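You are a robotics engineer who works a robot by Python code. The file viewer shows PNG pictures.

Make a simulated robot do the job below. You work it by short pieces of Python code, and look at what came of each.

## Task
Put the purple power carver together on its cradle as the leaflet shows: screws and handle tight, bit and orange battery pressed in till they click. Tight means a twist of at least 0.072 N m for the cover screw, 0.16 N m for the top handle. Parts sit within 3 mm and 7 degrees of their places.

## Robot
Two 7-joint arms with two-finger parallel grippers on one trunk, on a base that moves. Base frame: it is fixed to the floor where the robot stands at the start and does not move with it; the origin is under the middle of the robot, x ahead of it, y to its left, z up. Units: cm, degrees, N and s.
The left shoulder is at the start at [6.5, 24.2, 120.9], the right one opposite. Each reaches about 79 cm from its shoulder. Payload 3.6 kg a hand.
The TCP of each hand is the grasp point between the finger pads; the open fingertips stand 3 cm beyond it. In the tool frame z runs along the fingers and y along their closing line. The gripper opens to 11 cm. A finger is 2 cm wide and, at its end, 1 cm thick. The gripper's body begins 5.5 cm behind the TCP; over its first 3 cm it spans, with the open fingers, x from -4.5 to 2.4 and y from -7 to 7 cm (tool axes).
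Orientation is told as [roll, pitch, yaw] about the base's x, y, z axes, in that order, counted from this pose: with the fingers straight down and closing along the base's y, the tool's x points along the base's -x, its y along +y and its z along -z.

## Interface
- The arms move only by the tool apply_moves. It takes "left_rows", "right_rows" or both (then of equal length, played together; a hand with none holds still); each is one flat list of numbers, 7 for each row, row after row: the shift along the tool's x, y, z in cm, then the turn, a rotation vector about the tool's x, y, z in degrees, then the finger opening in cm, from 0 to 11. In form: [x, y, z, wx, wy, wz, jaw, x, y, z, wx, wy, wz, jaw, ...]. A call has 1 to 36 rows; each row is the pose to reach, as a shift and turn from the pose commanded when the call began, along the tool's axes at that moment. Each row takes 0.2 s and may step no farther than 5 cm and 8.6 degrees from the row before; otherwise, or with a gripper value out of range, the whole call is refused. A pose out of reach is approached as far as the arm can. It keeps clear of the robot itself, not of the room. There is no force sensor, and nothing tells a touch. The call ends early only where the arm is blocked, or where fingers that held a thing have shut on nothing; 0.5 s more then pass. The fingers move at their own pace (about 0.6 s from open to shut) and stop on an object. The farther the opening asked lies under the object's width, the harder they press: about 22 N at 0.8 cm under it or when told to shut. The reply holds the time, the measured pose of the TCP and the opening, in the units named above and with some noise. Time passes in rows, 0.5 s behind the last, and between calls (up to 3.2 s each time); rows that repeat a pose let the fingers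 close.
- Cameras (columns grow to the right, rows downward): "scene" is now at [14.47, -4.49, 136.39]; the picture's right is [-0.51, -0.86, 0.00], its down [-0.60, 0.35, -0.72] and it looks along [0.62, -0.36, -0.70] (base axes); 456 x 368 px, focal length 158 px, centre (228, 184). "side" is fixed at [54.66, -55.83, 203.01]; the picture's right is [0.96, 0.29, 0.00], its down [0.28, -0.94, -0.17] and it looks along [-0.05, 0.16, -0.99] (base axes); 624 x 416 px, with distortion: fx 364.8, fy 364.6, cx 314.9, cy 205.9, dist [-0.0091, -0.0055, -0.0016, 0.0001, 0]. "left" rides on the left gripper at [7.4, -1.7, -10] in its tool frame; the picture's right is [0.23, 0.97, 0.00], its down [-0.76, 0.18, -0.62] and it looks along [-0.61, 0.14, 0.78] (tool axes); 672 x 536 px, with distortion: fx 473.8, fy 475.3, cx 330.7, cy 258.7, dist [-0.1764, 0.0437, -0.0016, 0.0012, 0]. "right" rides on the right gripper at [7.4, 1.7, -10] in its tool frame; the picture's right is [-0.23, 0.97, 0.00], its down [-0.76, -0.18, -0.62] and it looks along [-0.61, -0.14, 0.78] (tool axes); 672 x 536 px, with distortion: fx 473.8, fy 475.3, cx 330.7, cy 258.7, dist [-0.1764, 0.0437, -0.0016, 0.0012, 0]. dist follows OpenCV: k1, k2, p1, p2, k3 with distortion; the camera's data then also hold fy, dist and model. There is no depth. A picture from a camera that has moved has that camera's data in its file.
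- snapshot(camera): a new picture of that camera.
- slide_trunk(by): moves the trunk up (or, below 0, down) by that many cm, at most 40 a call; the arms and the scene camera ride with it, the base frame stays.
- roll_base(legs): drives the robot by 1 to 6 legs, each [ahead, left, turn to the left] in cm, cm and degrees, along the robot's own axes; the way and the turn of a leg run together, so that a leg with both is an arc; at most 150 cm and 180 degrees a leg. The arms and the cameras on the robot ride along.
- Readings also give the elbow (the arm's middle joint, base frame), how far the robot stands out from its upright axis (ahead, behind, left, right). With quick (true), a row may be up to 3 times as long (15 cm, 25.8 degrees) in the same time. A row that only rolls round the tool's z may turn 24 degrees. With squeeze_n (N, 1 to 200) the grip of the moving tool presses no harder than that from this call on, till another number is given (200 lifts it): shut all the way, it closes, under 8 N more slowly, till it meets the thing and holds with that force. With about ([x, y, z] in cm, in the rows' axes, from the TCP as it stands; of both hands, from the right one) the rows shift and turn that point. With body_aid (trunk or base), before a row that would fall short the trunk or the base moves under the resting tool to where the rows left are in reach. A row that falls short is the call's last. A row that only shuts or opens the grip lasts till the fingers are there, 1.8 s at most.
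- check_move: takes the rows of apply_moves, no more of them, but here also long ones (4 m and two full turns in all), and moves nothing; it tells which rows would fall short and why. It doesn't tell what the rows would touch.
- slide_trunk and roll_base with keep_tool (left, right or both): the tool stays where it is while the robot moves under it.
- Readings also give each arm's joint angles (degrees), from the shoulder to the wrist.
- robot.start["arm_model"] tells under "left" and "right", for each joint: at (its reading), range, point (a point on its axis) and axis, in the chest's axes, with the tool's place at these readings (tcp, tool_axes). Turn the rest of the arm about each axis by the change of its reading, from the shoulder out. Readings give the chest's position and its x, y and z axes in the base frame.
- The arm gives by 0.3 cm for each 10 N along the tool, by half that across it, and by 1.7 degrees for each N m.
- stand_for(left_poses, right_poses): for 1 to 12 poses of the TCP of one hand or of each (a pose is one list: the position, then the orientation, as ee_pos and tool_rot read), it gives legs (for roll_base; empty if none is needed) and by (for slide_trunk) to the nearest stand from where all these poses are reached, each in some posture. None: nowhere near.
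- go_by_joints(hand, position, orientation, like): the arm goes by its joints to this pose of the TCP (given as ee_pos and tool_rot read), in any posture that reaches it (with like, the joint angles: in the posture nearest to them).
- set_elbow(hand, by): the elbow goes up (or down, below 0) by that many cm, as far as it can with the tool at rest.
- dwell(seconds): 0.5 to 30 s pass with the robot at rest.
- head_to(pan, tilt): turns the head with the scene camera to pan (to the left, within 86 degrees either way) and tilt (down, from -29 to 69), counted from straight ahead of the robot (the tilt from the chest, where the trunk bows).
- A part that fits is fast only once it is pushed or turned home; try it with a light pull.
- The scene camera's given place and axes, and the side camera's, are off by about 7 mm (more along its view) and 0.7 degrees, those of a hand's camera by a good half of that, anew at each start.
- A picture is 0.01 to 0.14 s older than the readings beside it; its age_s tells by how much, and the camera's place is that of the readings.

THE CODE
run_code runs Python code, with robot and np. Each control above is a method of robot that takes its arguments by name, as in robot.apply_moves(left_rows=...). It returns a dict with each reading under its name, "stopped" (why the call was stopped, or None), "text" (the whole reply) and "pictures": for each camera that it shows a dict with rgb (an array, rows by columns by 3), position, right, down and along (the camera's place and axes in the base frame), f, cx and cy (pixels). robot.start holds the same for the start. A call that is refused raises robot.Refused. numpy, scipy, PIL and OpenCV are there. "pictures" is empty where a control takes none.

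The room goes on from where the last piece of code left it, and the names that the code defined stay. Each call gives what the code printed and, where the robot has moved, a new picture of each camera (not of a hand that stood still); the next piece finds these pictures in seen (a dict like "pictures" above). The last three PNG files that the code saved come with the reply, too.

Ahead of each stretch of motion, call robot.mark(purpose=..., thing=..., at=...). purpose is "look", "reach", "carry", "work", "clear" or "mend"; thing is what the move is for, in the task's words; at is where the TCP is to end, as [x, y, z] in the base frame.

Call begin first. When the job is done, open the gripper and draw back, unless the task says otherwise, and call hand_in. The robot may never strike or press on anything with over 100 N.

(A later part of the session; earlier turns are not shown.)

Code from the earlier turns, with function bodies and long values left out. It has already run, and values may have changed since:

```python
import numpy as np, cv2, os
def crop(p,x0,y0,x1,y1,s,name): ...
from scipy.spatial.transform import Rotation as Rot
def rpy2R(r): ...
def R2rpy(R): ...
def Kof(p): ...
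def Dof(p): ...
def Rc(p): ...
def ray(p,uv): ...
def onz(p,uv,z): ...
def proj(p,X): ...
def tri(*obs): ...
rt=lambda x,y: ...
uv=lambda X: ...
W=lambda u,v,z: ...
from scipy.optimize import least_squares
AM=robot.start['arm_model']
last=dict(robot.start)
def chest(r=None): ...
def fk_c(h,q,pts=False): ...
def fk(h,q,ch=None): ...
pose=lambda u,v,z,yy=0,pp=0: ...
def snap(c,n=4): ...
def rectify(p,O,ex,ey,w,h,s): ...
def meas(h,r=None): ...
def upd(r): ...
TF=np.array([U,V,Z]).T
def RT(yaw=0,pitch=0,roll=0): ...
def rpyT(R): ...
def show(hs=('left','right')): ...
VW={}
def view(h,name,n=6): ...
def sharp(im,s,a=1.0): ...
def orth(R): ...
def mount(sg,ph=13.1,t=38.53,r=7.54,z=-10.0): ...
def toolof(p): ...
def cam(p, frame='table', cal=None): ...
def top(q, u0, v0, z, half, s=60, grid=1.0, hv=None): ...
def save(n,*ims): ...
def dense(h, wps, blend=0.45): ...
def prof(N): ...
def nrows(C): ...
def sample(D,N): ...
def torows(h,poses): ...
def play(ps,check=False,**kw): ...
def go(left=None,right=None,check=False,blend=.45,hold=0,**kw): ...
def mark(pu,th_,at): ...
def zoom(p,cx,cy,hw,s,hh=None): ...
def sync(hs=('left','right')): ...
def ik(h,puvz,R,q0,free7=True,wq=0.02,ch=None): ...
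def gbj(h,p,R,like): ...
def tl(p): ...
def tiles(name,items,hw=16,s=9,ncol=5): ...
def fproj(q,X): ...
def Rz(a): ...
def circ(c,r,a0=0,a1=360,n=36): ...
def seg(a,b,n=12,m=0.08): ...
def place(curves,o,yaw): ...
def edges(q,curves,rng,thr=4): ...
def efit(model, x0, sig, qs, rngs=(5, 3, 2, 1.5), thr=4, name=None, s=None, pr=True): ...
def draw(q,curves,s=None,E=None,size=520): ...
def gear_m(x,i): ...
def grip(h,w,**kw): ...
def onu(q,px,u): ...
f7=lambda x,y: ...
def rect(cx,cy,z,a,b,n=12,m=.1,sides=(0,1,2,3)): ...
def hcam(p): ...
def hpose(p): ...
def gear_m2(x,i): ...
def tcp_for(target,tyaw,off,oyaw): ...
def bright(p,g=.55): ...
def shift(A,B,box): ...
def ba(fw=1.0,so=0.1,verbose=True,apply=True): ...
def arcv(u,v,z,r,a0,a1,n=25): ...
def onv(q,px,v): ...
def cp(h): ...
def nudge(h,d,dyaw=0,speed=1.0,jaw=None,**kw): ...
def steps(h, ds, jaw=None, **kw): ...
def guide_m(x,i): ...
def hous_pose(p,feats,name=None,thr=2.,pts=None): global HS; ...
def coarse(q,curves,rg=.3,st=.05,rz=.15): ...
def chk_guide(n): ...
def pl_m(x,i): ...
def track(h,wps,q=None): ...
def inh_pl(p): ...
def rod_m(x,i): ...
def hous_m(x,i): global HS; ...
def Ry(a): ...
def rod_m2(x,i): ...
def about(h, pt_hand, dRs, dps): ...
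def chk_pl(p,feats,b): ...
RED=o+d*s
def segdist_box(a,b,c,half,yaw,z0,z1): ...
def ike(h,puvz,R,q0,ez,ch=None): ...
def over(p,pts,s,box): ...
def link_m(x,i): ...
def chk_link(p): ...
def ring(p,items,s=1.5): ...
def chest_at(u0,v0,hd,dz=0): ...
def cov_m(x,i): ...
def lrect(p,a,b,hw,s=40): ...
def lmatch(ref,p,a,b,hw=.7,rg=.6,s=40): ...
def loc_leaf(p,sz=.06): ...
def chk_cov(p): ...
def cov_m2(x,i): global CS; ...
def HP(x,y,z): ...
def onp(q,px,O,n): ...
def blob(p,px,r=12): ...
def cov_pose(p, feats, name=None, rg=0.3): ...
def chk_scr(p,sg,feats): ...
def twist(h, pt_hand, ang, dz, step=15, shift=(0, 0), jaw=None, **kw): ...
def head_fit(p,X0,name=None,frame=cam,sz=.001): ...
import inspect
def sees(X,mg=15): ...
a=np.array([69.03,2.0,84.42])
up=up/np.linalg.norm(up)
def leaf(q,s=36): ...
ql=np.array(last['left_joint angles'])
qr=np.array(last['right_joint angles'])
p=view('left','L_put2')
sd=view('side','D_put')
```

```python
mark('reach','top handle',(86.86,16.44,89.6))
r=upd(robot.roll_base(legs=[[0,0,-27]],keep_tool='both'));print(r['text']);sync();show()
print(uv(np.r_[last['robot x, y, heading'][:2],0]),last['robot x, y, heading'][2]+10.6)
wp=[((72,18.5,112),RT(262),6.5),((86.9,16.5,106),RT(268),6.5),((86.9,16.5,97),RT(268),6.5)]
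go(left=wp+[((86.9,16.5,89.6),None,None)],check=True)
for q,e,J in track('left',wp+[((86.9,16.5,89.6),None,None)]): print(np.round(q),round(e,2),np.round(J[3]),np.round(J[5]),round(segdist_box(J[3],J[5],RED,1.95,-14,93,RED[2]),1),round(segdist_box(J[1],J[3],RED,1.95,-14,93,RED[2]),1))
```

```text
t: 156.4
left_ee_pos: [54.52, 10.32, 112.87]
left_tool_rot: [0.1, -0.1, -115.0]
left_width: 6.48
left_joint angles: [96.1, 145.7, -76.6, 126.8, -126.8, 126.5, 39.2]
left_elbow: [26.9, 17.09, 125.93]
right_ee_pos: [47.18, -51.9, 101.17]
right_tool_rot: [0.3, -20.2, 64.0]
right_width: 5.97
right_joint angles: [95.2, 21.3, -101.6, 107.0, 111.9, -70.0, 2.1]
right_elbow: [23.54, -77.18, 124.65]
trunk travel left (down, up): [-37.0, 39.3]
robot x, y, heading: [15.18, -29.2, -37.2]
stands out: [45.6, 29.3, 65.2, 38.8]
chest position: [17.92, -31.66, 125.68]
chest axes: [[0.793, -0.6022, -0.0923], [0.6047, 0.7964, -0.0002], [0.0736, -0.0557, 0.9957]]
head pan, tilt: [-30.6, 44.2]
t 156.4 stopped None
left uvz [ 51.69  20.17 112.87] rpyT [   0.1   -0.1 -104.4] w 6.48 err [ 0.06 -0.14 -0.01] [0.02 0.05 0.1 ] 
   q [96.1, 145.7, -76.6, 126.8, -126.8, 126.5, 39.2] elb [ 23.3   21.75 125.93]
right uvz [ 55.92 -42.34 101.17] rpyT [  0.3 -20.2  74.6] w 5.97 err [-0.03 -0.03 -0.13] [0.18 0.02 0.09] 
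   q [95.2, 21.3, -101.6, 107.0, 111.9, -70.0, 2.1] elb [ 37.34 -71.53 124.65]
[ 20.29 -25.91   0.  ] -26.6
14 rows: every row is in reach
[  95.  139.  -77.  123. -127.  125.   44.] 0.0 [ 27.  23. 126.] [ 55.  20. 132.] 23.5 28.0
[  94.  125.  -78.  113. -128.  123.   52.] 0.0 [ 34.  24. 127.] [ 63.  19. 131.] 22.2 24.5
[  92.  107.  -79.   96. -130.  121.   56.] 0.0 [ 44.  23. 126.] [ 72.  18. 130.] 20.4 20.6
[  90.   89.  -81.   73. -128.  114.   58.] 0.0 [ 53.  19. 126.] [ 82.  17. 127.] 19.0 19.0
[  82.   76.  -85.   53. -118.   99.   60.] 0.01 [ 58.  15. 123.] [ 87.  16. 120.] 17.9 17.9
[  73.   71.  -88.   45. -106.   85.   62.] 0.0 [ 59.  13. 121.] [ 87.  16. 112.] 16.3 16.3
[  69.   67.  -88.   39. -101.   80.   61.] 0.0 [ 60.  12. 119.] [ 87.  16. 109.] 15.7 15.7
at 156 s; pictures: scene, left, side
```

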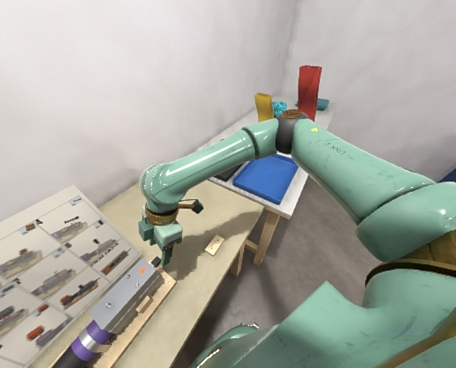

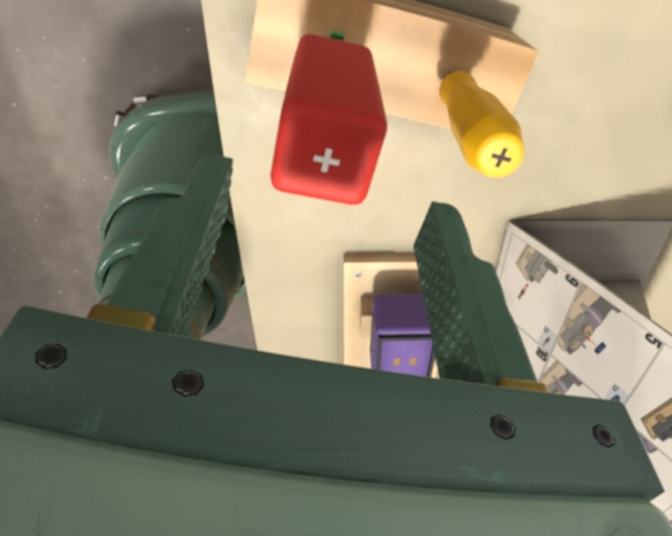

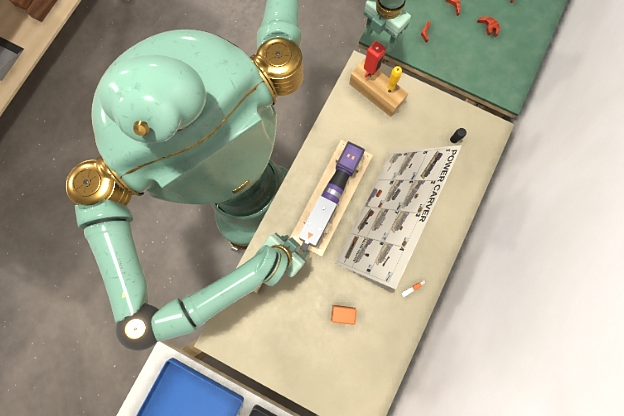

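```python
r=go(left=[((70,18.8,112.5),RT(262),6.5),((86.9,16.5,107),RT(268),6.0),((86.9,16.5,96),RT(268),6.0)])
p=view('left','L33');tl(p);save('a.png',bright(p)['rgb'])
```

```text
t 159.3 stopped None
left uvz [86.73 16.61 95.94] rpyT [  0.    0.1 -92.2] w 6.02 err [-0.17  0.11 -0.06] [ 0.1 -0.  -0.2] 
   q [76.1, 73.7, -86.1, 49.1, -111.2, 90.2, 62.4] elb [ 58.85  14.25 121.88]
tool [86.88 16.57 96.18] [ -0.11   0.08 -92.15] vs cmd [-0.02  0.07  0.18] [ 0.09  0.1  -0.15] w 6.02
at 159 s; pictures: scene, left, side, a.png
```

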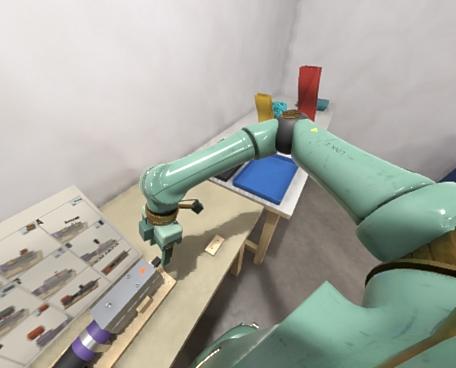

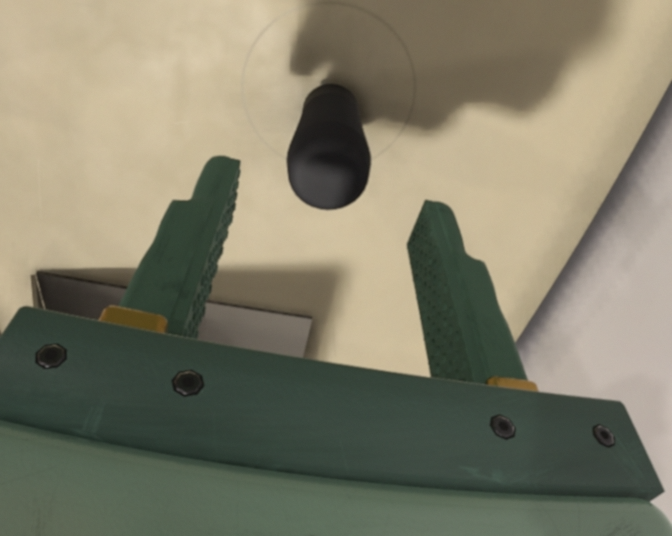

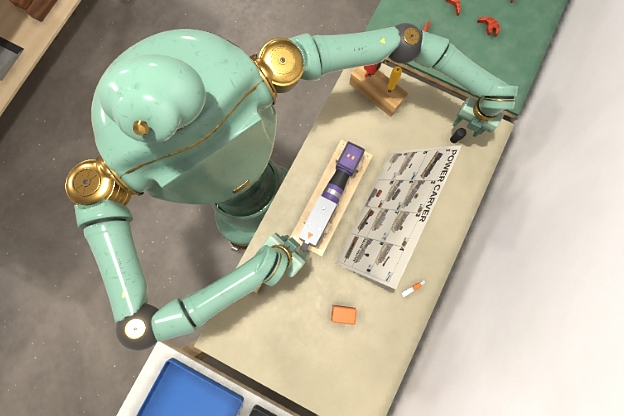

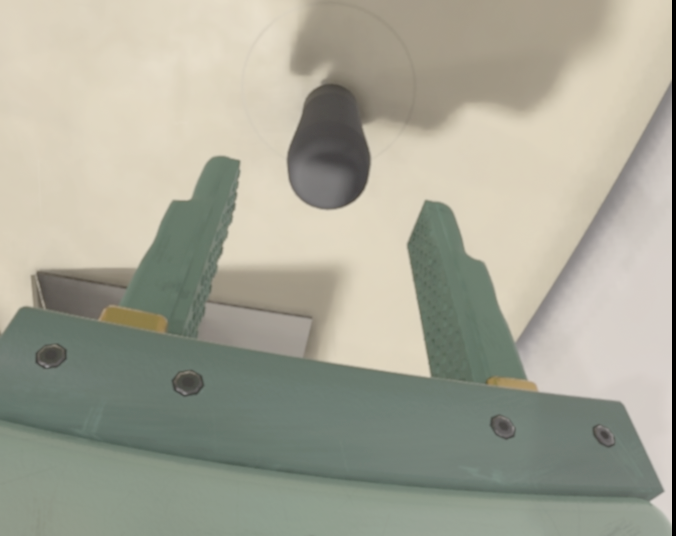

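```python
def sil(p,box,thr=None,up=4):
    x0,y0,x1,y1=box;g=p['rgb'][y0:y1,x0:x1].astype(np.float32)
    f=g[...,0]*1.0+g[...,1]*.5-g[...,2]*.9
    f=cv2.resize(f,None,fx=up,fy=up,interpolation=cv2.INTER_CUBIC)
    k=np.ones((7*up,7*up),np.uint8);lo=cv2.erode(f,k);hi=cv2.dilate(f,k)
    m=np.where(hi-lo>35,f<(lo+hi)/2,f<(thr or 65)).astype(np.uint8)
    cs,_=cv2.findContours(m,cv2.RETR_EXTERNAL,cv2.CHAIN_APPROX_NONE);c=max(cs,key=cv2.contourArea)[:,0].astype(float)
    return ((c+.5)/up-.5+[x0,y0])[::max(1,len(c)//120)]
SL={'L33':sil(VW['L33'],(275,70,385,220)),'L2':sil(VW['L2'],(15,60,100,135)),'L1':sil(VW['L1'],(564,238,605,290))}
zs=np.linspace(0,1,160)
def lathe_res(q,pts,c,prof,ax=(0,0)):
    h=prof[-1][0];z=np.unique(np.r_[zs*h,[a for a,b in prof]]);rr=np.interp(z,[a for a,b in prof],[b for a,b in prof]);out=[]
    A=Rot.from_rotvec(np.radians([ax[0],ax[1],0])).as_matrix()
    for x in pts:
        o,d=ray(q,x);o=(o-c)@A;d=d@A;X=o+d*((z-o[2])/d[2])[:,None];e=np.linalg.norm(X[:,:2],axis=1);k=np.argmin(e-rr)
        n=np.r_[X[k,:2]/e[k],0];n[2]=-(n[:2]@d[:2])/d[2]
        out.append((e[k]-rr[k])/np.linalg.norm(n)/np.linalg.norm(X[k]-o)*q['f'])
    return np.array(out)
QS={k:cam(VW[k]) for k in SL}
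def prof_of(x): return [(0,x[0]),(x[1],x[2]),(x[3],x[4]),(x[5],x[6]),(x[7],x[8])]
x0=np.array([1.2,.8,1.2,4.5,1.5,5.8,1.5,6.5,1.2, 86.86,16.44,84.0, 0,0,0,0]);sg=np.array([.3,.5,.3,1,.3,.5,.3,.5,.3,.5,.5,.08,.2,.2,.3,.3])
def f(x):
    r=[lathe_res(QS[k],SL[k][::2],x[9:12]+o,prof_of(x)) for k,o in(('L33',0),('L2',np.r_[x[12:14],0]),('L1',np.r_[x[14:16],0]))]
    return np.r_[np.concatenate(r)/.4,(x-x0)/sg]
s=least_squares(f,x0,loss='soft_l1',x_scale=sg);print(s.x,np.median(np.abs(s.fun))*.4);xhd=s.x
ims=[]
for k,(cx,cy,hw,sc_) in {'L33':(330,146,75,5),'L2':(57,97,47,8)}.items():
    im=zoom(bright(VW[k],.4),cx,cy,hw,sc_)
    for x in SL[k]: cv2.circle(im,(int((x[0]+.5-(cx-hw))*sc_),int((x[1]+.5-(cy-hw))*sc_)),1,(0,255,0),-1)
    for z,rr in prof_of(xhd):
        for x in fproj(QS[k],circ(xhd[9:12]+[0,0,z],rr,n=40)): cv2.circle(im,(int((x[0]+.5-(cx-hw))*sc_),int((x[1]+.5-(cy-hw))*sc_)),1,(255,0,0),-1)
    ims.append(im)
save('a.png',*ims)
t,H=hpose(VW['L33']);print('handle in hand',(xhd[9:12]-t)@H)
```

```text
[ 1.37  0.7   1.34  4.25  1.45  5.51  1.52  6.46  1.39 86.78 17.1  85.63 -0.73 -1.42 -0.76 -1.96] 0.330444536475726
handle in hand [ -0.51  -0.11 -10.55]
at 159 s; pictures: a.png
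```

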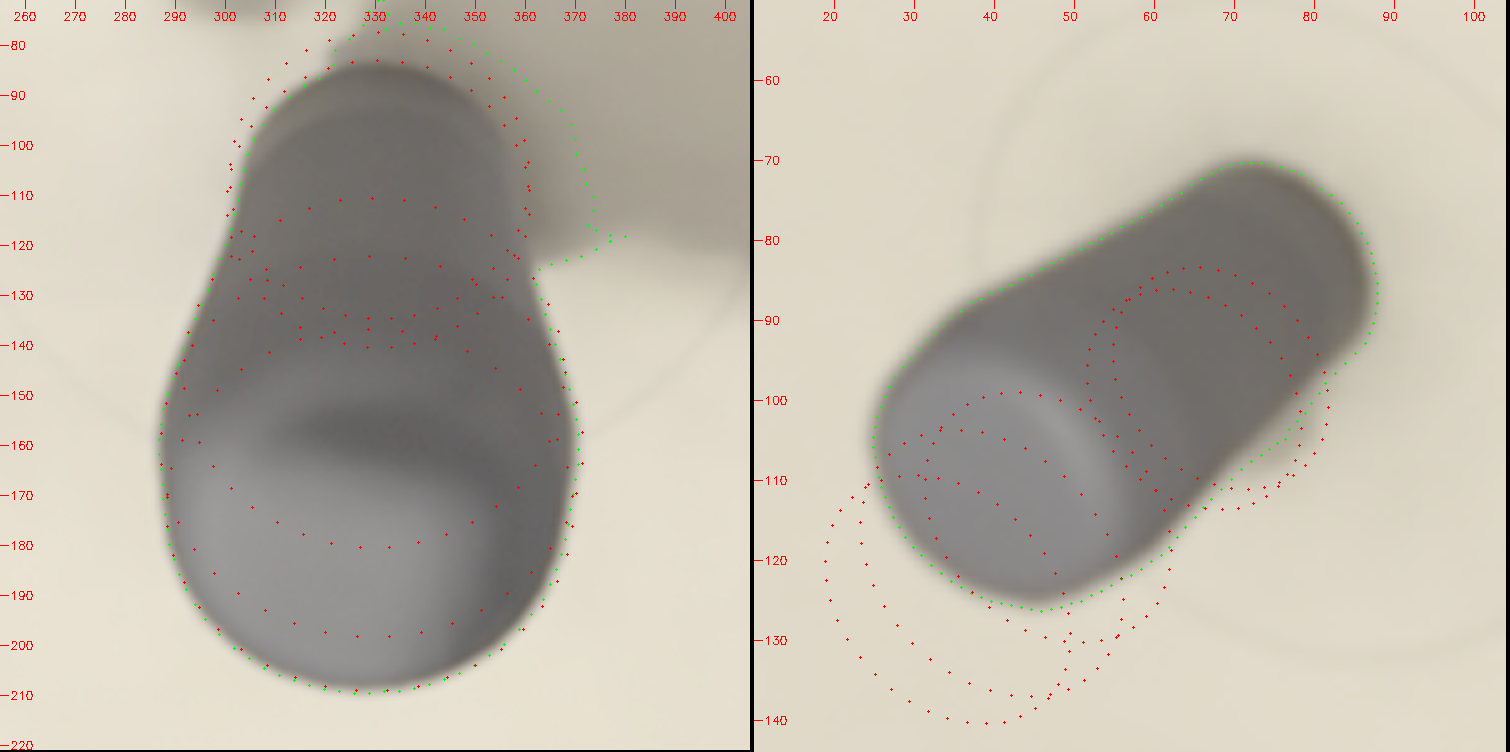

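```python
def sil(p,box,thr,up=4):
    x0,y0,x1,y1=box;g=cv2.cvtColor(p['rgb'],cv2.COLOR_RGB2GRAY).astype(np.float32)
    f=cv2.resize(g[y0:y1,x0:x1],None,fx=up,fy=up,interpolation=cv2.INTER_CUBIC)
    m=(f<thr).astype(np.uint8)
    cs,_=cv2.findContours(m,cv2.RETR_EXTERNAL,cv2.CHAIN_APPROX_NONE);c=max(cs,key=cv2.contourArea)[:,0].astype(float)
    return ((c+.5)/up-.5+[x0,y0])
def lathe_sil(q,c,prof,ax=(0,0),n=110,up=6):
    A=Rot.from_rotvec(np.radians([ax[0],ax[1],0])).as_matrix()
    R_=[fproj(q,circ((0,0,z),r,n=64)@A.T+c) for z,r in prof];al=np.concatenate(R_);o=np.floor(al.min(0))-3;sz=((al.max(0)-o+3)*up).astype(int)
    m=np.zeros((sz[1],sz[0]),np.uint8)
    for a,b in zip(R_[:-1],R_[1:]): cv2.fillConvexPoly(m,cv2.convexHull(np.round((np.r_[a,b]-o)*up).astype(np.int32)),1)
    c_=max(cv2.findContours(m,cv2.RETR_EXTERNAL,cv2.CHAIN_APPROX_NONE)[0],key=cv2.contourArea)[:,0]/up+o
    return c_[np.linspace(0,len(c_)-1,n+1).astype(int)[:-1]]
from scipy.ndimage import map_coordinates
def snap_edges(p,c,rng=3,thr=3):
    g=cv2.GaussianBlur(cv2.cvtColor(p['rgb'],cv2.COLOR_RGB2GRAY).astype(np.float32),(0,0),.6)
    t=np.roll(c,-1,0)-np.roll(c,1,0);t/=np.linalg.norm(t,axis=1)[:,None];n=np.c_[t[:,1],-t[:,0]];n*=np.sign(((c-c.mean(0))*n).sum(1).mean())
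    s=np.arange(-rng,rng+.01,.1);X=c[:,None]+n[:,None]*s[None,:,None]
    v=map_coordinates(g,[X[...,1],X[...,0]],order=3);d=np.gradient(v,.1,axis=1);k=d.argmax(1);ok=(d.max(1)>thr)&(k>0)&(k<len(s)-1)
    return (c+n*s[k][:,None])[ok]
x0=np.array([1.25,.8,1.25,4.7,1.6,5.8,1.5,6.6,1.3, 86.8,16.5, 0,0,0,0]);sg=np.array([.3,.5,.3,1,.3,.5,.3,.5,.3,.5,.5,.15,.15,.25,.25]);x=x0.copy()
offs=lambda x:{'L33':np.zeros(3),'L2':np.r_[x[11:13],0],'L1':np.r_[x[13:15],0]}
for rng in(7,4,2.5):
    SL={k:snap_edges(VW[k],lathe_sil(QS[k],np.r_[x[9:11],84]+o,prof_of(x),n=100 if k=='L33' else 50),rng) for k,o in offs(x).items()}
    def f(x):
        r=np.concatenate([lathe_res(QS[k],SL[k],np.r_[x[9:11],84]+o,prof_of(x)) for k,o in offs(x).items()])/.3
        return np.r_[np.sign(r)*np.sqrt(2*(np.sqrt(1+r*r)-1)),(x-x0)/sg]
    s=least_squares(f,x,x_scale=sg);x=s.x;print(x,np.median(np.abs(s.fun))*.3)
xhd=x
def drawl(p,q,pts,c,prof,cx,cy,hw,sc_,ax=(0,0),g=.4):
    im=zoom(bright(p,g),cx,cy,hw,sc_);A=Rot.from_rotvec(np.radians([ax[0],ax[1],0])).as_matrix()
    for x in pts: cv2.circle(im,(int((x[0]+.5-(cx-hw))*sc_),int((x[1]+.5-(cy-hw))*sc_)),1,(0,255,0),-1)
    for z,rr in prof:
        for x in fproj(q,circ([0,0,z],rr,n=40)@A.T+c): cv2.circle(im,(int((x[0]+.5-(cx-hw))*sc_),int((x[1]+.5-(cy-hw))*sc_)),1,(255,0,0),-1)
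    return im
save('a.png',*[drawl(VW[k],QS[k],SL[k],np.r_[x[9:11],84]+offs(x)[k],prof_of(x),*v) for k,v in {'L33':(330,146,75,5),'L2':(57,97,47,8)}.items()])
t,H=hpose(VW['L33']);print('handle in hand',(np.r_[x[9:11],84]-t)@H)
```

```text
[ 1.34  1.42  1.35  4.74  1.59  5.59  1.66  6.6   1.53 86.89 16.34 -0.06  0.    0.05  0.12] 0.11889189899080943
[ 1.34  1.35  1.34  4.69  1.59  5.59  1.66  6.71  1.5  86.89 16.33 -0.09 -0.01  0.02  0.09] 0.16211215416448704
[ 1.34  1.41  1.34  5.21  1.64  5.6   1.66  6.71  1.5  86.89 16.32 -0.08 -0.01  0.01  0.1 ] 0.15914689450749522
handle in hand [  0.27   0.04 -12.18]
at 159 s; pictures: a.png
```

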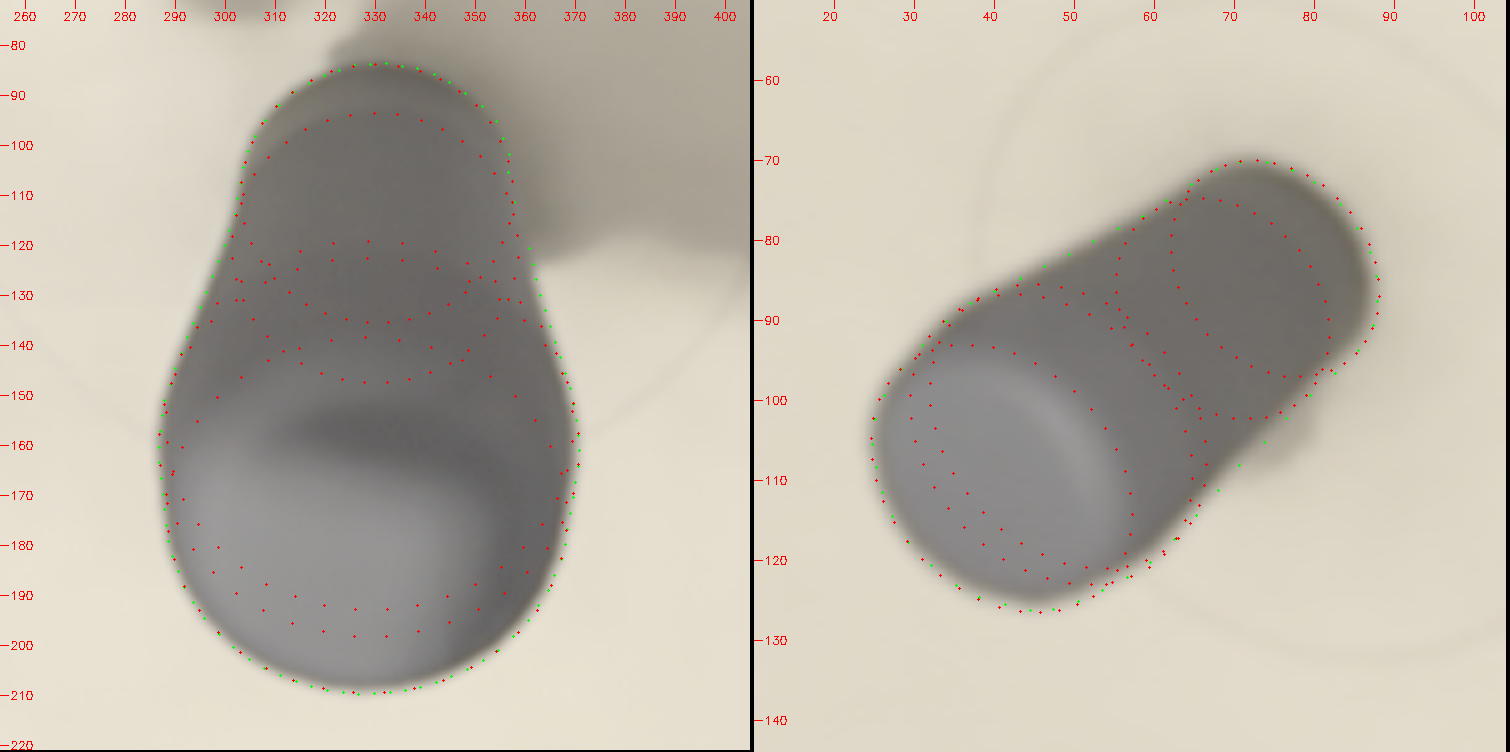

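```python
HPROF=[(0,1.34),(1.41,1.34),(5.21,1.64),(5.6,1.66),(6.71,1.5)]
r=go(left=[((86.92,16.27,92.5),None,5.4,2.6),((86.92,16.27,89.9),None,5.0,2.0)])
p=view('left','L34');tl(p)
def fit_handle(p,q,c0,sig=(.5,.5,.05,.01,.01),ax0=(0,0),rngs=(7,4,2.5),name='a.png',mask=None,prof=None):
    prof=prof or HPROF;x0=np.r_[c0,ax0];sg=np.array(sig,float);x=x0.copy()
    for rng in rngs:
        S=snap_edges(p,lathe_sil(q,x[:3],prof,x[3:]),rng)
        if mask: S=S[mask(S)]
        def f(x):
            r=lathe_res(q,S,x[:3],prof,x[3:])/.4
            return np.r_[np.sign(r)*np.sqrt(np.log1p(r*r/rng)*rng),(x-x0)/sg]
        s=least_squares(f,x,x_scale=np.minimum(sg,1));x=s.x
    print('handle',x,'+-',np.sqrt(np.diag(np.linalg.inv(s.jac.T@s.jac))),'n',len(S),np.median(np.abs(s.fun))*.4)
    c=lathe_sil(q,x[:3],prof,x[3:]);m=((c.min(0)+c.max(0))/2).astype(int);hw=int(np.ptp(c,axis=0).max()/2+25)
    if name: save(name,drawl(p,q,S,x[:3],prof,m[0],m[1],hw,max(2,400//hw),x[3:]))
    return x
xx=fit_handle(p,cam(p),[86.89,16.32,84.0]);t,H=hpose(p);print('in hand',(xx[:3]-t)@H)
```

```text
t 160.4 stopped None
left uvz [86.85 16.46 89.96] rpyT [ -0.1  -0.  -92.3] w 5.02 err [-0.07  0.19  0.06] [ 0.   0.1 -0.3] 
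   q [67.2, 67.1, -84.5, 39.2, -104.0, 81.8, 60.8] elb [ 60.05  11.58 118.94]
tool [87.   16.41 89.99] [ -0.3   -0.08 -92.15] vs cmd [0.08 0.14 0.09] [-0.07  0.31 -0.15] w 5.02
handle [86.93 16.38 83.96  0.    0.  ] +- [0.   0.01 0.01 0.01 0.01] n 109 0.199356491377971
in hand [ 0.02 -0.04 -6.04]
at 160 s; pictures: scene, left, side, a.png
```

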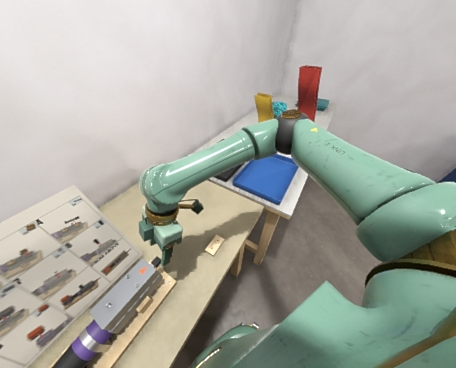

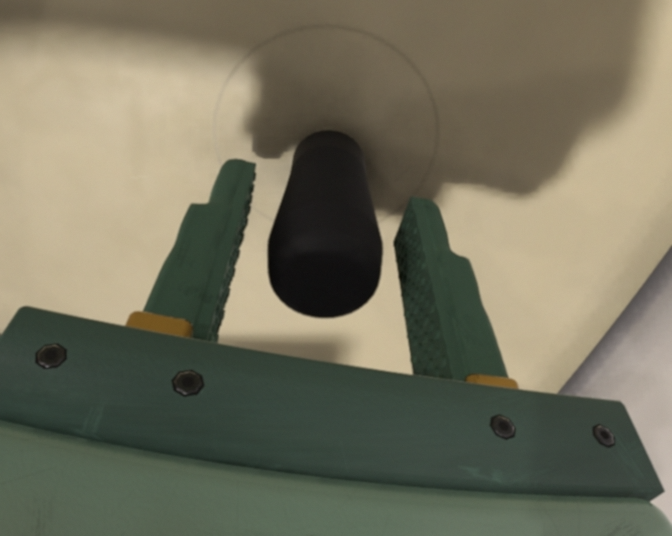

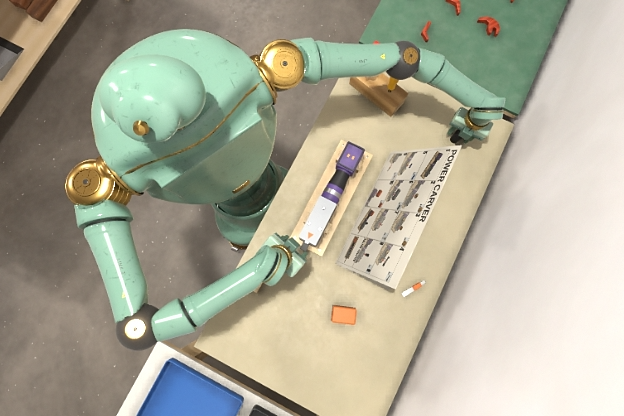

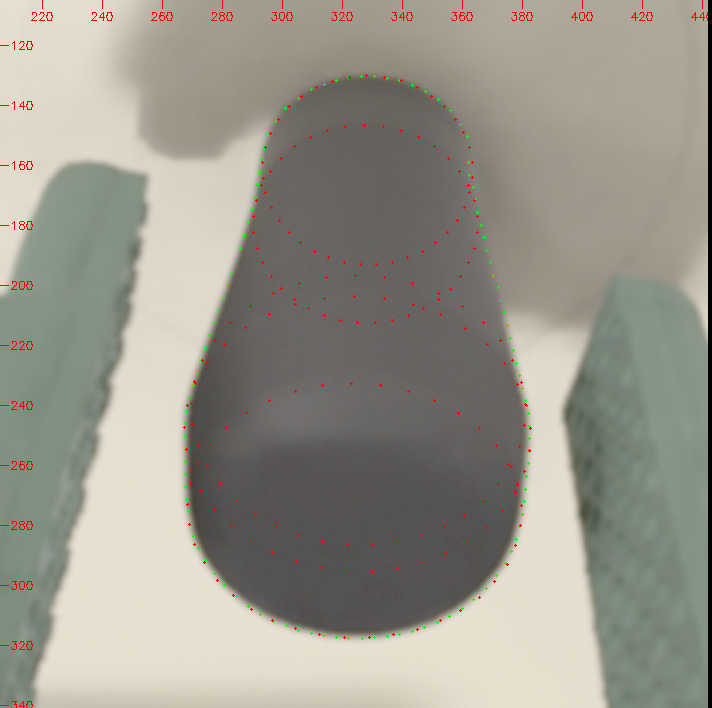

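```python
r=grip('left',2.0,squeeze_n=200)
p=view('left','L35');tl(p)
msk=lambda S:(S[:,1]<175)|(S[:,1]>295)
xg=fit_handle(p,hcam(p),[0,0,-6.04],sig=(.3,.3,.02,3,3),mask=msk)
print('before');_=fit_handle(VW['L34'],hcam(VW['L34']),[0,0,-6.04],sig=(.3,.3,.02,3,3),mask=msk,name=None)
```

```text
t 161.0 stopped None
left uvz [86.94 16.33 89.98] rpyT [ -0.2  -0.1 -92.3] w 3.28 err [0.02 0.06 0.08] [-0.09  0.2  -0.3 ] 
   q [67.2, 67.4, -84.5, 39.8, -104.1, 81.7, 61.1] elb [ 60.06  11.89 119.06]
tool [86.76 16.37 90.03] [ -0.27   0.1  -92.15] vs cmd [-0.16  0.1   0.13] [ 0.11  0.27 -0.15] w 3.28
handle [ 0.02  0.02 -6.04  0.32  0.  ] +- [0.01 0.01 0.02 0.11 0.16] n 50 0.18995320791141113
before
handle [ 0.03 -0.05 -6.04  0.21  0.15] +- [0.01 0.01 0.02 0.1  0.17] n 53 0.18622904468700396
at 161 s; pictures: scene, left, side, a.png
```

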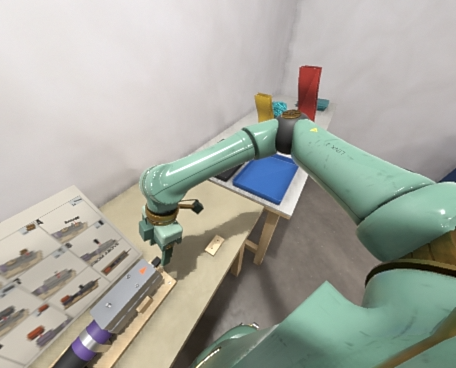

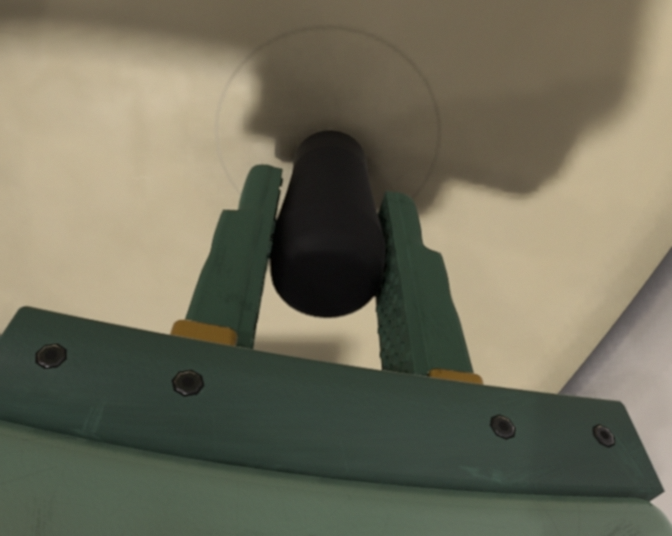

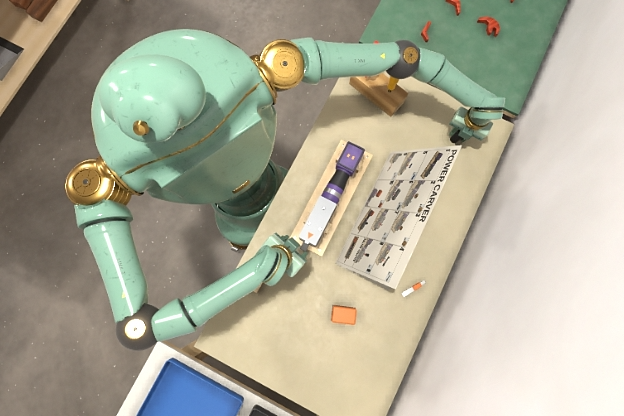

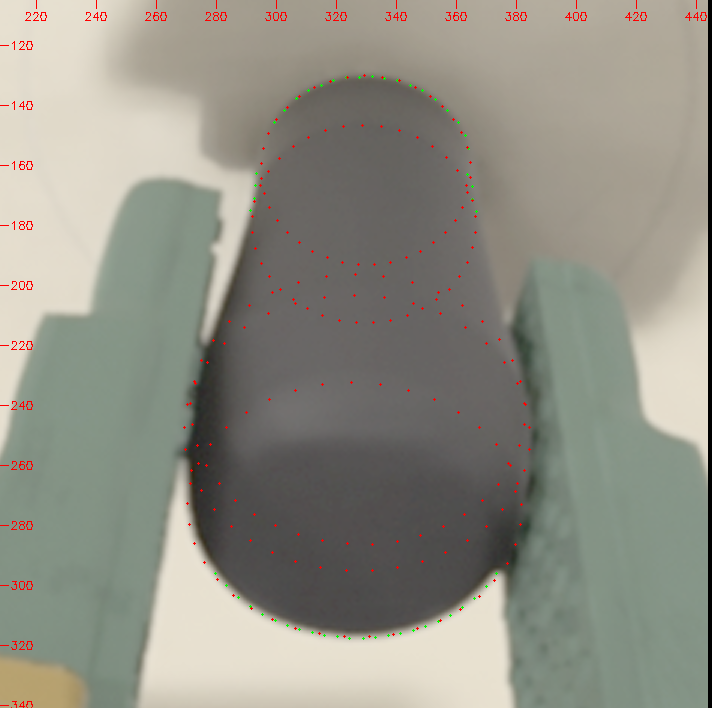

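```python
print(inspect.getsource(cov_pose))
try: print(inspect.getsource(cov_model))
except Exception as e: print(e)
wpL=[((86.4,16.3,97),None,None,3.5),((74,12,107),RT(268),None),((60,-4,107.5),RT(268),None),((58.5,-25,106),RT(268),None),((58.5,-27.28,103.2),RT(268),None,2.0)]
wpR=[((55.3,-44.8,100.5),RT(75,-20),None)]
go(left=wpL,right=wpR,check=True)
for q,e,J in track('left',wpL): print(np.round(q),round(e,2),np.round(J[3]),np.round(J[5]),round(segdist_box(J[3],J[5],RED,1.95,-14,93,RED[2]),1))
```

```text
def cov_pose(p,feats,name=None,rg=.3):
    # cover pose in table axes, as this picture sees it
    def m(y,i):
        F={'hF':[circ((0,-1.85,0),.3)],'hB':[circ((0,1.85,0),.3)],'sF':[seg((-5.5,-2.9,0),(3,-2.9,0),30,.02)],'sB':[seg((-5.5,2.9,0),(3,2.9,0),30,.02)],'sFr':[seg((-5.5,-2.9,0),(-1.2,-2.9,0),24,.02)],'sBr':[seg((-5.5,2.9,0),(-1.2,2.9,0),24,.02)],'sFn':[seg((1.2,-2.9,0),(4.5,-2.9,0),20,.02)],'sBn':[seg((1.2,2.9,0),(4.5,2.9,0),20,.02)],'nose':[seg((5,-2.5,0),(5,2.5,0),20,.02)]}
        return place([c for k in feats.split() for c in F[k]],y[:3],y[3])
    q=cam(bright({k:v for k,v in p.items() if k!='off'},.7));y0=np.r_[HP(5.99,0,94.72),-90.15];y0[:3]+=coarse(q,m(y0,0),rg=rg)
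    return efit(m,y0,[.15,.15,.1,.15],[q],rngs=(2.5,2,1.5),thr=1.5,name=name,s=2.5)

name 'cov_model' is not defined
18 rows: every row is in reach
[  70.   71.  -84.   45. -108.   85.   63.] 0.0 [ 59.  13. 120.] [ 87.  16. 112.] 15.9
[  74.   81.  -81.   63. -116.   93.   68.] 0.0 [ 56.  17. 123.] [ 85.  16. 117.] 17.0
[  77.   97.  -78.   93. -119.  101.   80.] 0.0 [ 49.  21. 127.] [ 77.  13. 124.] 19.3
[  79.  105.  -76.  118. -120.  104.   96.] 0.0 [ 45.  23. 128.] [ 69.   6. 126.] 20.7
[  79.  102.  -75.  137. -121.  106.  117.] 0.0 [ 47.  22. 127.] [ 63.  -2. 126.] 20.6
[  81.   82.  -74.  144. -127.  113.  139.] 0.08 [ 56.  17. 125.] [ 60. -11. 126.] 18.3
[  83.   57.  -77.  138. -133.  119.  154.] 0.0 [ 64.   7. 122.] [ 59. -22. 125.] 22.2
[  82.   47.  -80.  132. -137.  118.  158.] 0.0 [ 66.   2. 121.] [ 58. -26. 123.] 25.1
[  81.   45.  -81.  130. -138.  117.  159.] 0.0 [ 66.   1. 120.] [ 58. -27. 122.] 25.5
at 161 s; pictures: scene, side
```

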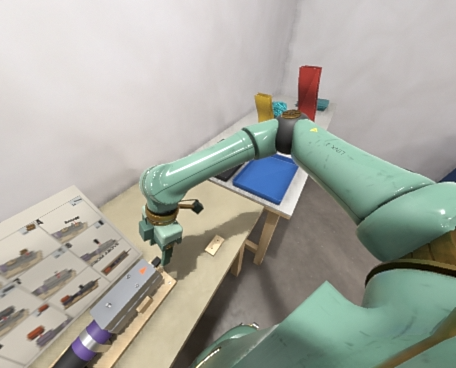

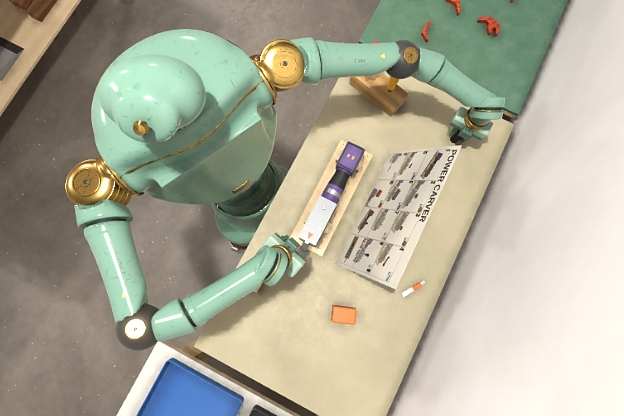

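```python
mark('carry','top handle',(58.33,-27.28,101.5))
wpL=[((86.4,16.3,97),None,None,3.2),((75,12,107),RT(268),None,4.0),((66,-6,107.5),RT(271),None,4.0),((59.5,-25.5,106),RT(275),None,4.0),((58.5,-27.28,103.2),RT(275),None,1.8)]
r=go(left=wpL,right=wpR)
p=view('left','L36');tl(p);pr=view('right','R54');tl(pr)
xg=fit_handle(p,hcam(p),[0,0,-6.04],sig=(.3,.3,.02,3,3),mask=msk)
```

```text
t 165.5 stopped None
left uvz [ 58.38 -27.22 103.16] rpyT [  0.1   0.1 -84.8] w 3.27 err [-0.12  0.06 -0.04] [ 0.11 -0.09  0.2 ] 
   q [82.2, 45.4, -82.6, 130.8, -137.1, 116.2, 167.5] elb [ 65.93   0.47 120.31]
right uvz [ 55.4  -44.83 100.47] rpyT [  0.2 -20.   74.9] w 5.97 err [ 0.1  -0.03 -0.03] [ 0.05  0.18 -0.03] 
   q [94.1, 25.4, -101.8, 108.2, 111.7, -70.2, -1.5] elb [ 35.88 -73.28 124.41]
tool [ 58.43 -27.14 103.48] [  0.04   0.1  -84.72] vs cmd [-0.07  0.14  0.28] [ 0.11 -0.03  0.28] w 3.27
tool [ 55.35 -44.72 100.44] [  0.17 -20.1   74.87] vs cmd [ 0.05  0.08 -0.06] [ 0.14  0.13 -0.07] w 5.97
handle [ 0.01  0.02 -6.03  0.4   0.04] +- [0.01 0.01 0.02 0.1  0.16] n 54 0.23030423540012543
at 165 s; pictures: scene, right, left, side, a.png
```

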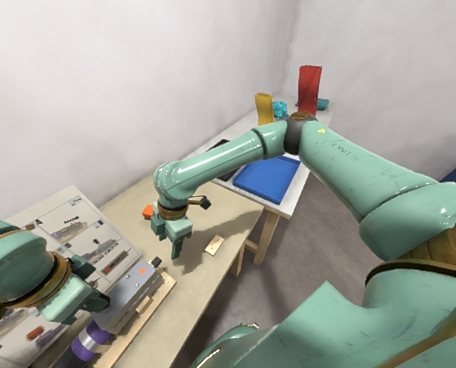

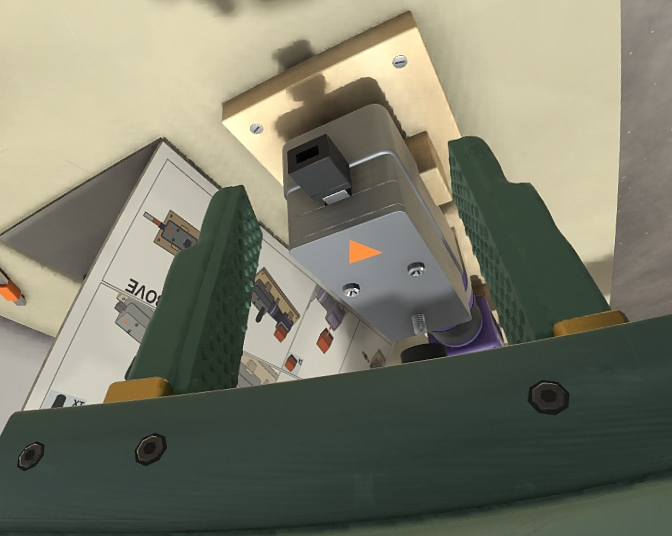

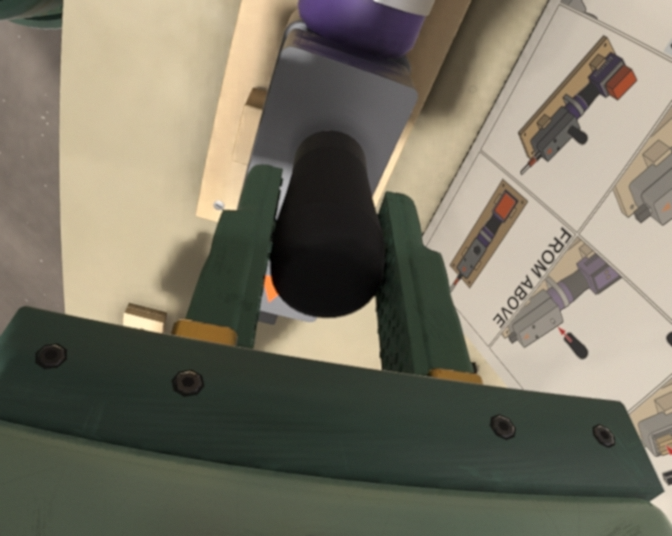

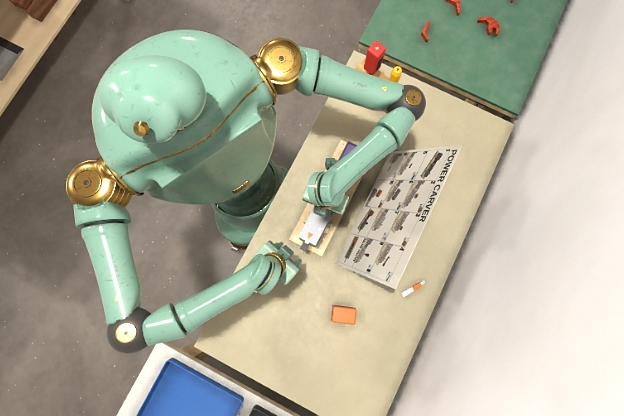

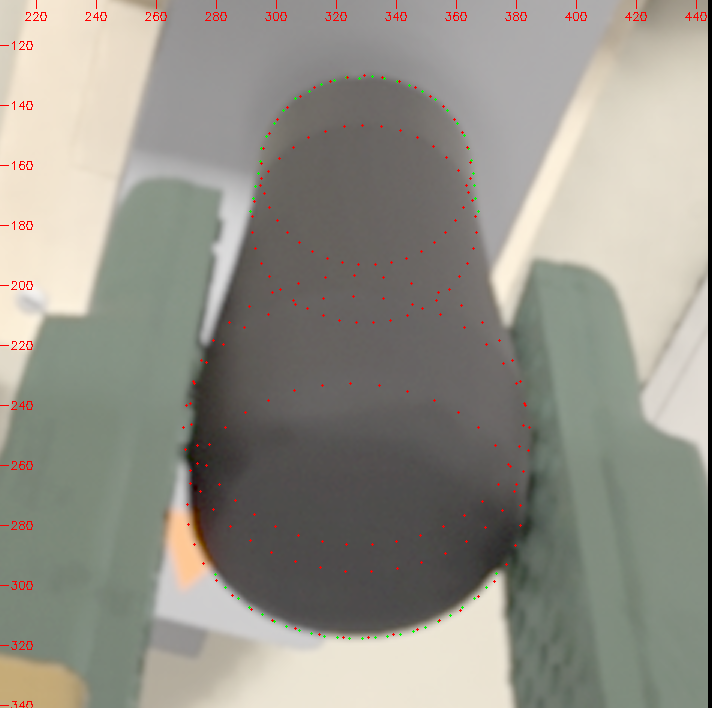

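```python
yc=cov_pose(VW['L36'],'sFr sBr',name='c.png')
yr=cov_pose(VW['R54'],'sF sB nose',name=None)
q=cam(VW['R54']);st=np.r_[yr[:2]+(Rz(yr[3])@[-5.99,0,0])[:2],yr[2]]
im=zoom(bright(VW['R54'],.5),421,335,35,12)
def dots(im,q,cs,cx,cy,hw,s,col=(255,0,0),hh=None):
    for c in cs:
        for x in fproj(q,c): cv2.circle(im,(int((x[0]+.5-(cx-hw))*s),int((x[1]+.5-(cy-(hh or hw)))*s)),1,col,-1)
    return im
t,H=hpose(VW['L36']);hb=t+H@xg[:3];print(st,hb)
dots(im,q,[circ(st,.4),circ(st+[0,0,1.2],.3),circ(st+[0,0,2.55],1.32)],421,335,35,12)
save('a.png',im);save('b.png',top(cam(bright(VW['L36'])),58.3,-26,yc[2],4.5,90))
print(sees(HP(-2,0,94.7)))
```

```text
fit [58.313, -32.969, 95.05, -90.081] 
  +- [0.01, 0.15, 0.036, 0.132] med px 0.18 n 39
fit [58.356, -33.175, 94.742, -90.319] 
  +- [0.012, 0.031, 0.022, 0.093] med px 0.1 n 84
[ 58.39 -27.18  94.74] [ 58.45 -27.14  97.45]
[('R0', [465, 264], 48.2), ('R7', [540, 139], 20.1), ('R8', [411, 184], 12.6), ('R9', [409, 185], 12.6), ('R10', [418, 193], 12.6), ('R11', [429, 204], 12.1), ('R12', [430, 217], 11.6), ('R13', [423, 137], 15.6), ('R16', [399, 430], 21.0), ('R17', [407, 435], 20.4), ('R18', [402, 441], 20.6), ('R19', [405, 453], 20.3), ('R20', [397, 373], 23.6), ('L14', [299, 297], 19.0), ('L15', [303, 311], 18.3), ('L16', [297, 313], 18.2), ('L17', [300, 334], 17.7), ('L18', [300, 158], 24.4), ('L19', [294, 181], 22.2), ('L21', [596, 362], 58.6), ('L22', [596, 362], 58.6), ('L23', [596, 362], 58.6), ('L24', [390, 463], 61.5), ('L27', [391, 472], 60.9), ('R40', [430, 349], 20.0), ('R41', [417, 291], 22.9), ('R47', [394, 358], 20.1), ('R48', [422, 296], 29.7), ('R49', [421, 298], 29.8), ('R50', [420, 298], 29.8), ('R51', [420, 298], 29.8), ('R52', [424, 296], 29.8), ('L32', [391, 471], 60.8), ('R53', [420, 297], 29.7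), ('L_put2', [392, 458], 61.7), ('L36', [342, 93], 20.2), ('R54', [427, 324], 31.9)]
at 165 s; pictures: c.png, a.png, b.png
```

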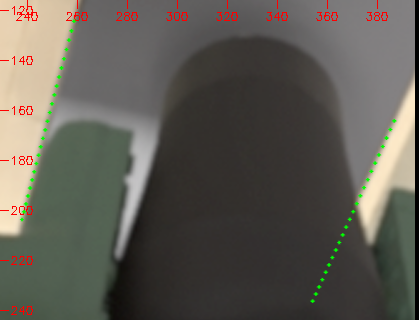

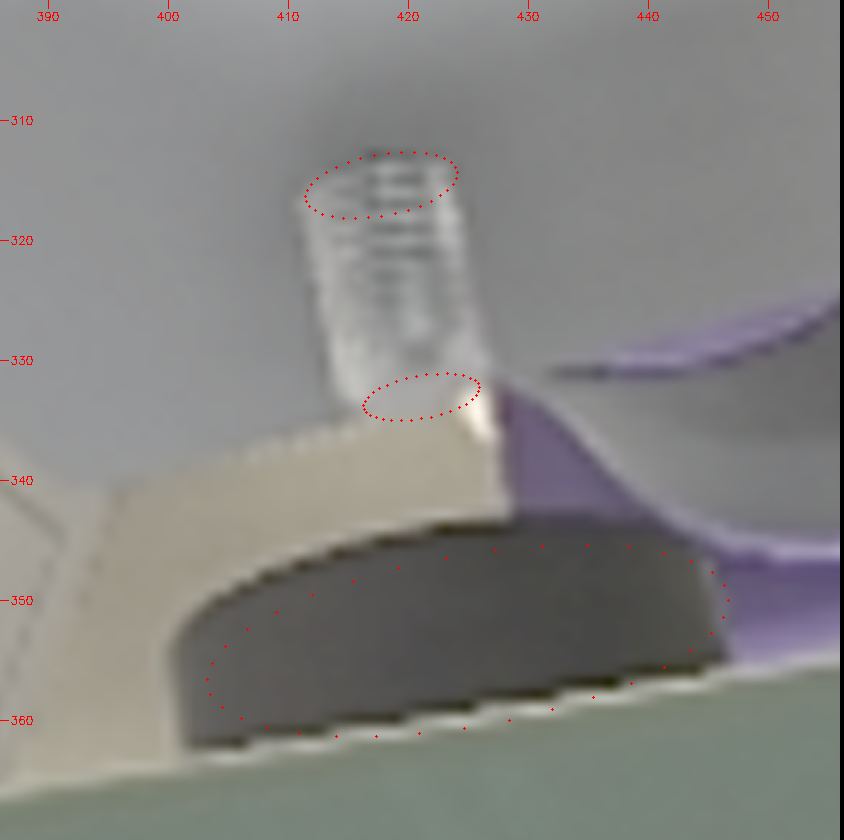

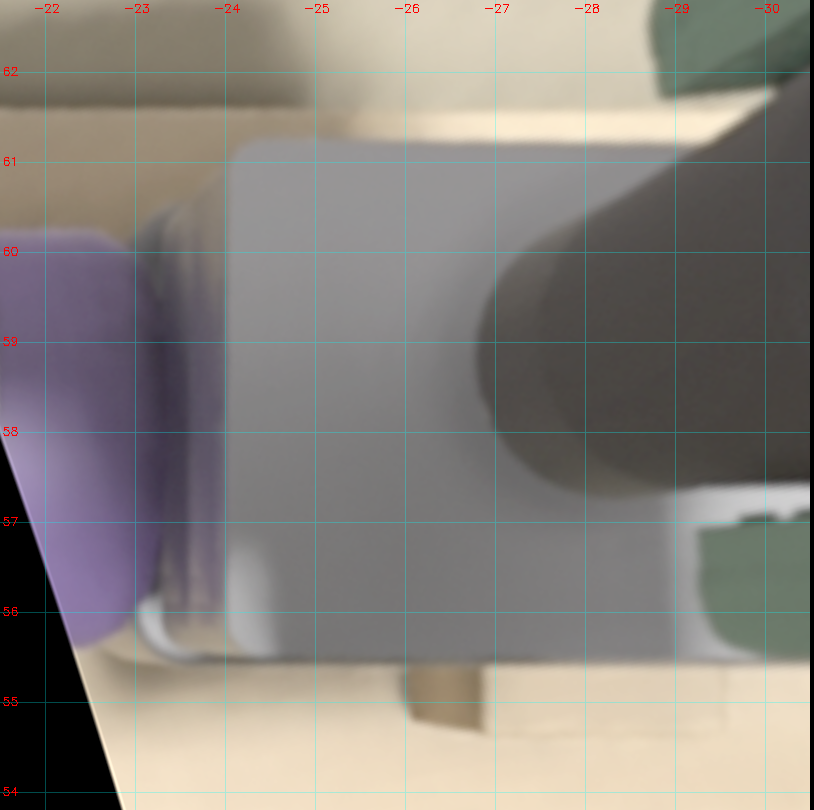

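```python
save('a.png',VW['L19']['rgb'],VW['L20']['rgb']);save('b.png',VW['R47']['rgb'],VW['R41']['rgb'])
print([k for k in VW])
```

```text
['L1', 'R1', 'C1', 'R0', 'L0', 'R2', 'L2', 'R3', 'C3', 'S3', 'R4', 'R5', 'R6', 'R7', 'R8', 'R9', 'C9', 'R10', 'R11', 'R12', 'R13', 'R14', 'R15', 'R16', 'R17', 'R18', 'R19', 'R20', 'L3', 'R21', 'L4', 'L5', 'L6', 'L7', 'L8', 'C8', 'S8', 'L9', 'L10', 'C10', 'S10', 'L11', 'L12', 'L13', 'L14', 'L15', 'L16', 'L17', 'L18', 'L19', 'R22', 'S19', 'R23', 'L20', 'R24', 'R25', 'R26', 'L21', 'R27', 'R28', 'R29', 'C29', 'L22', 'S29', 'R30', 'C30', 'L23', 'R31', 'R32', 'L24', 'R33', 'L25', 'L26', 'R34', 'L27', 'R35', 'R36', 'R37', 'R38', 'R39', 'R40', 'R41', 'R42', 'R43', 'R44', 'R45', 'R46', 'R47', 'R48', 'L28', 'R49', 'L29', 'R50', 'L30', 'R51', 'L31', 'R52', 'L32', 'R53', 'L_put1', 'S_h', 'D_h', 'L_put2', 'D_put', 'L33', 'L34', 'L35', 'L36', 'R54']
at 165 s; pictures: a.png, b.png
```

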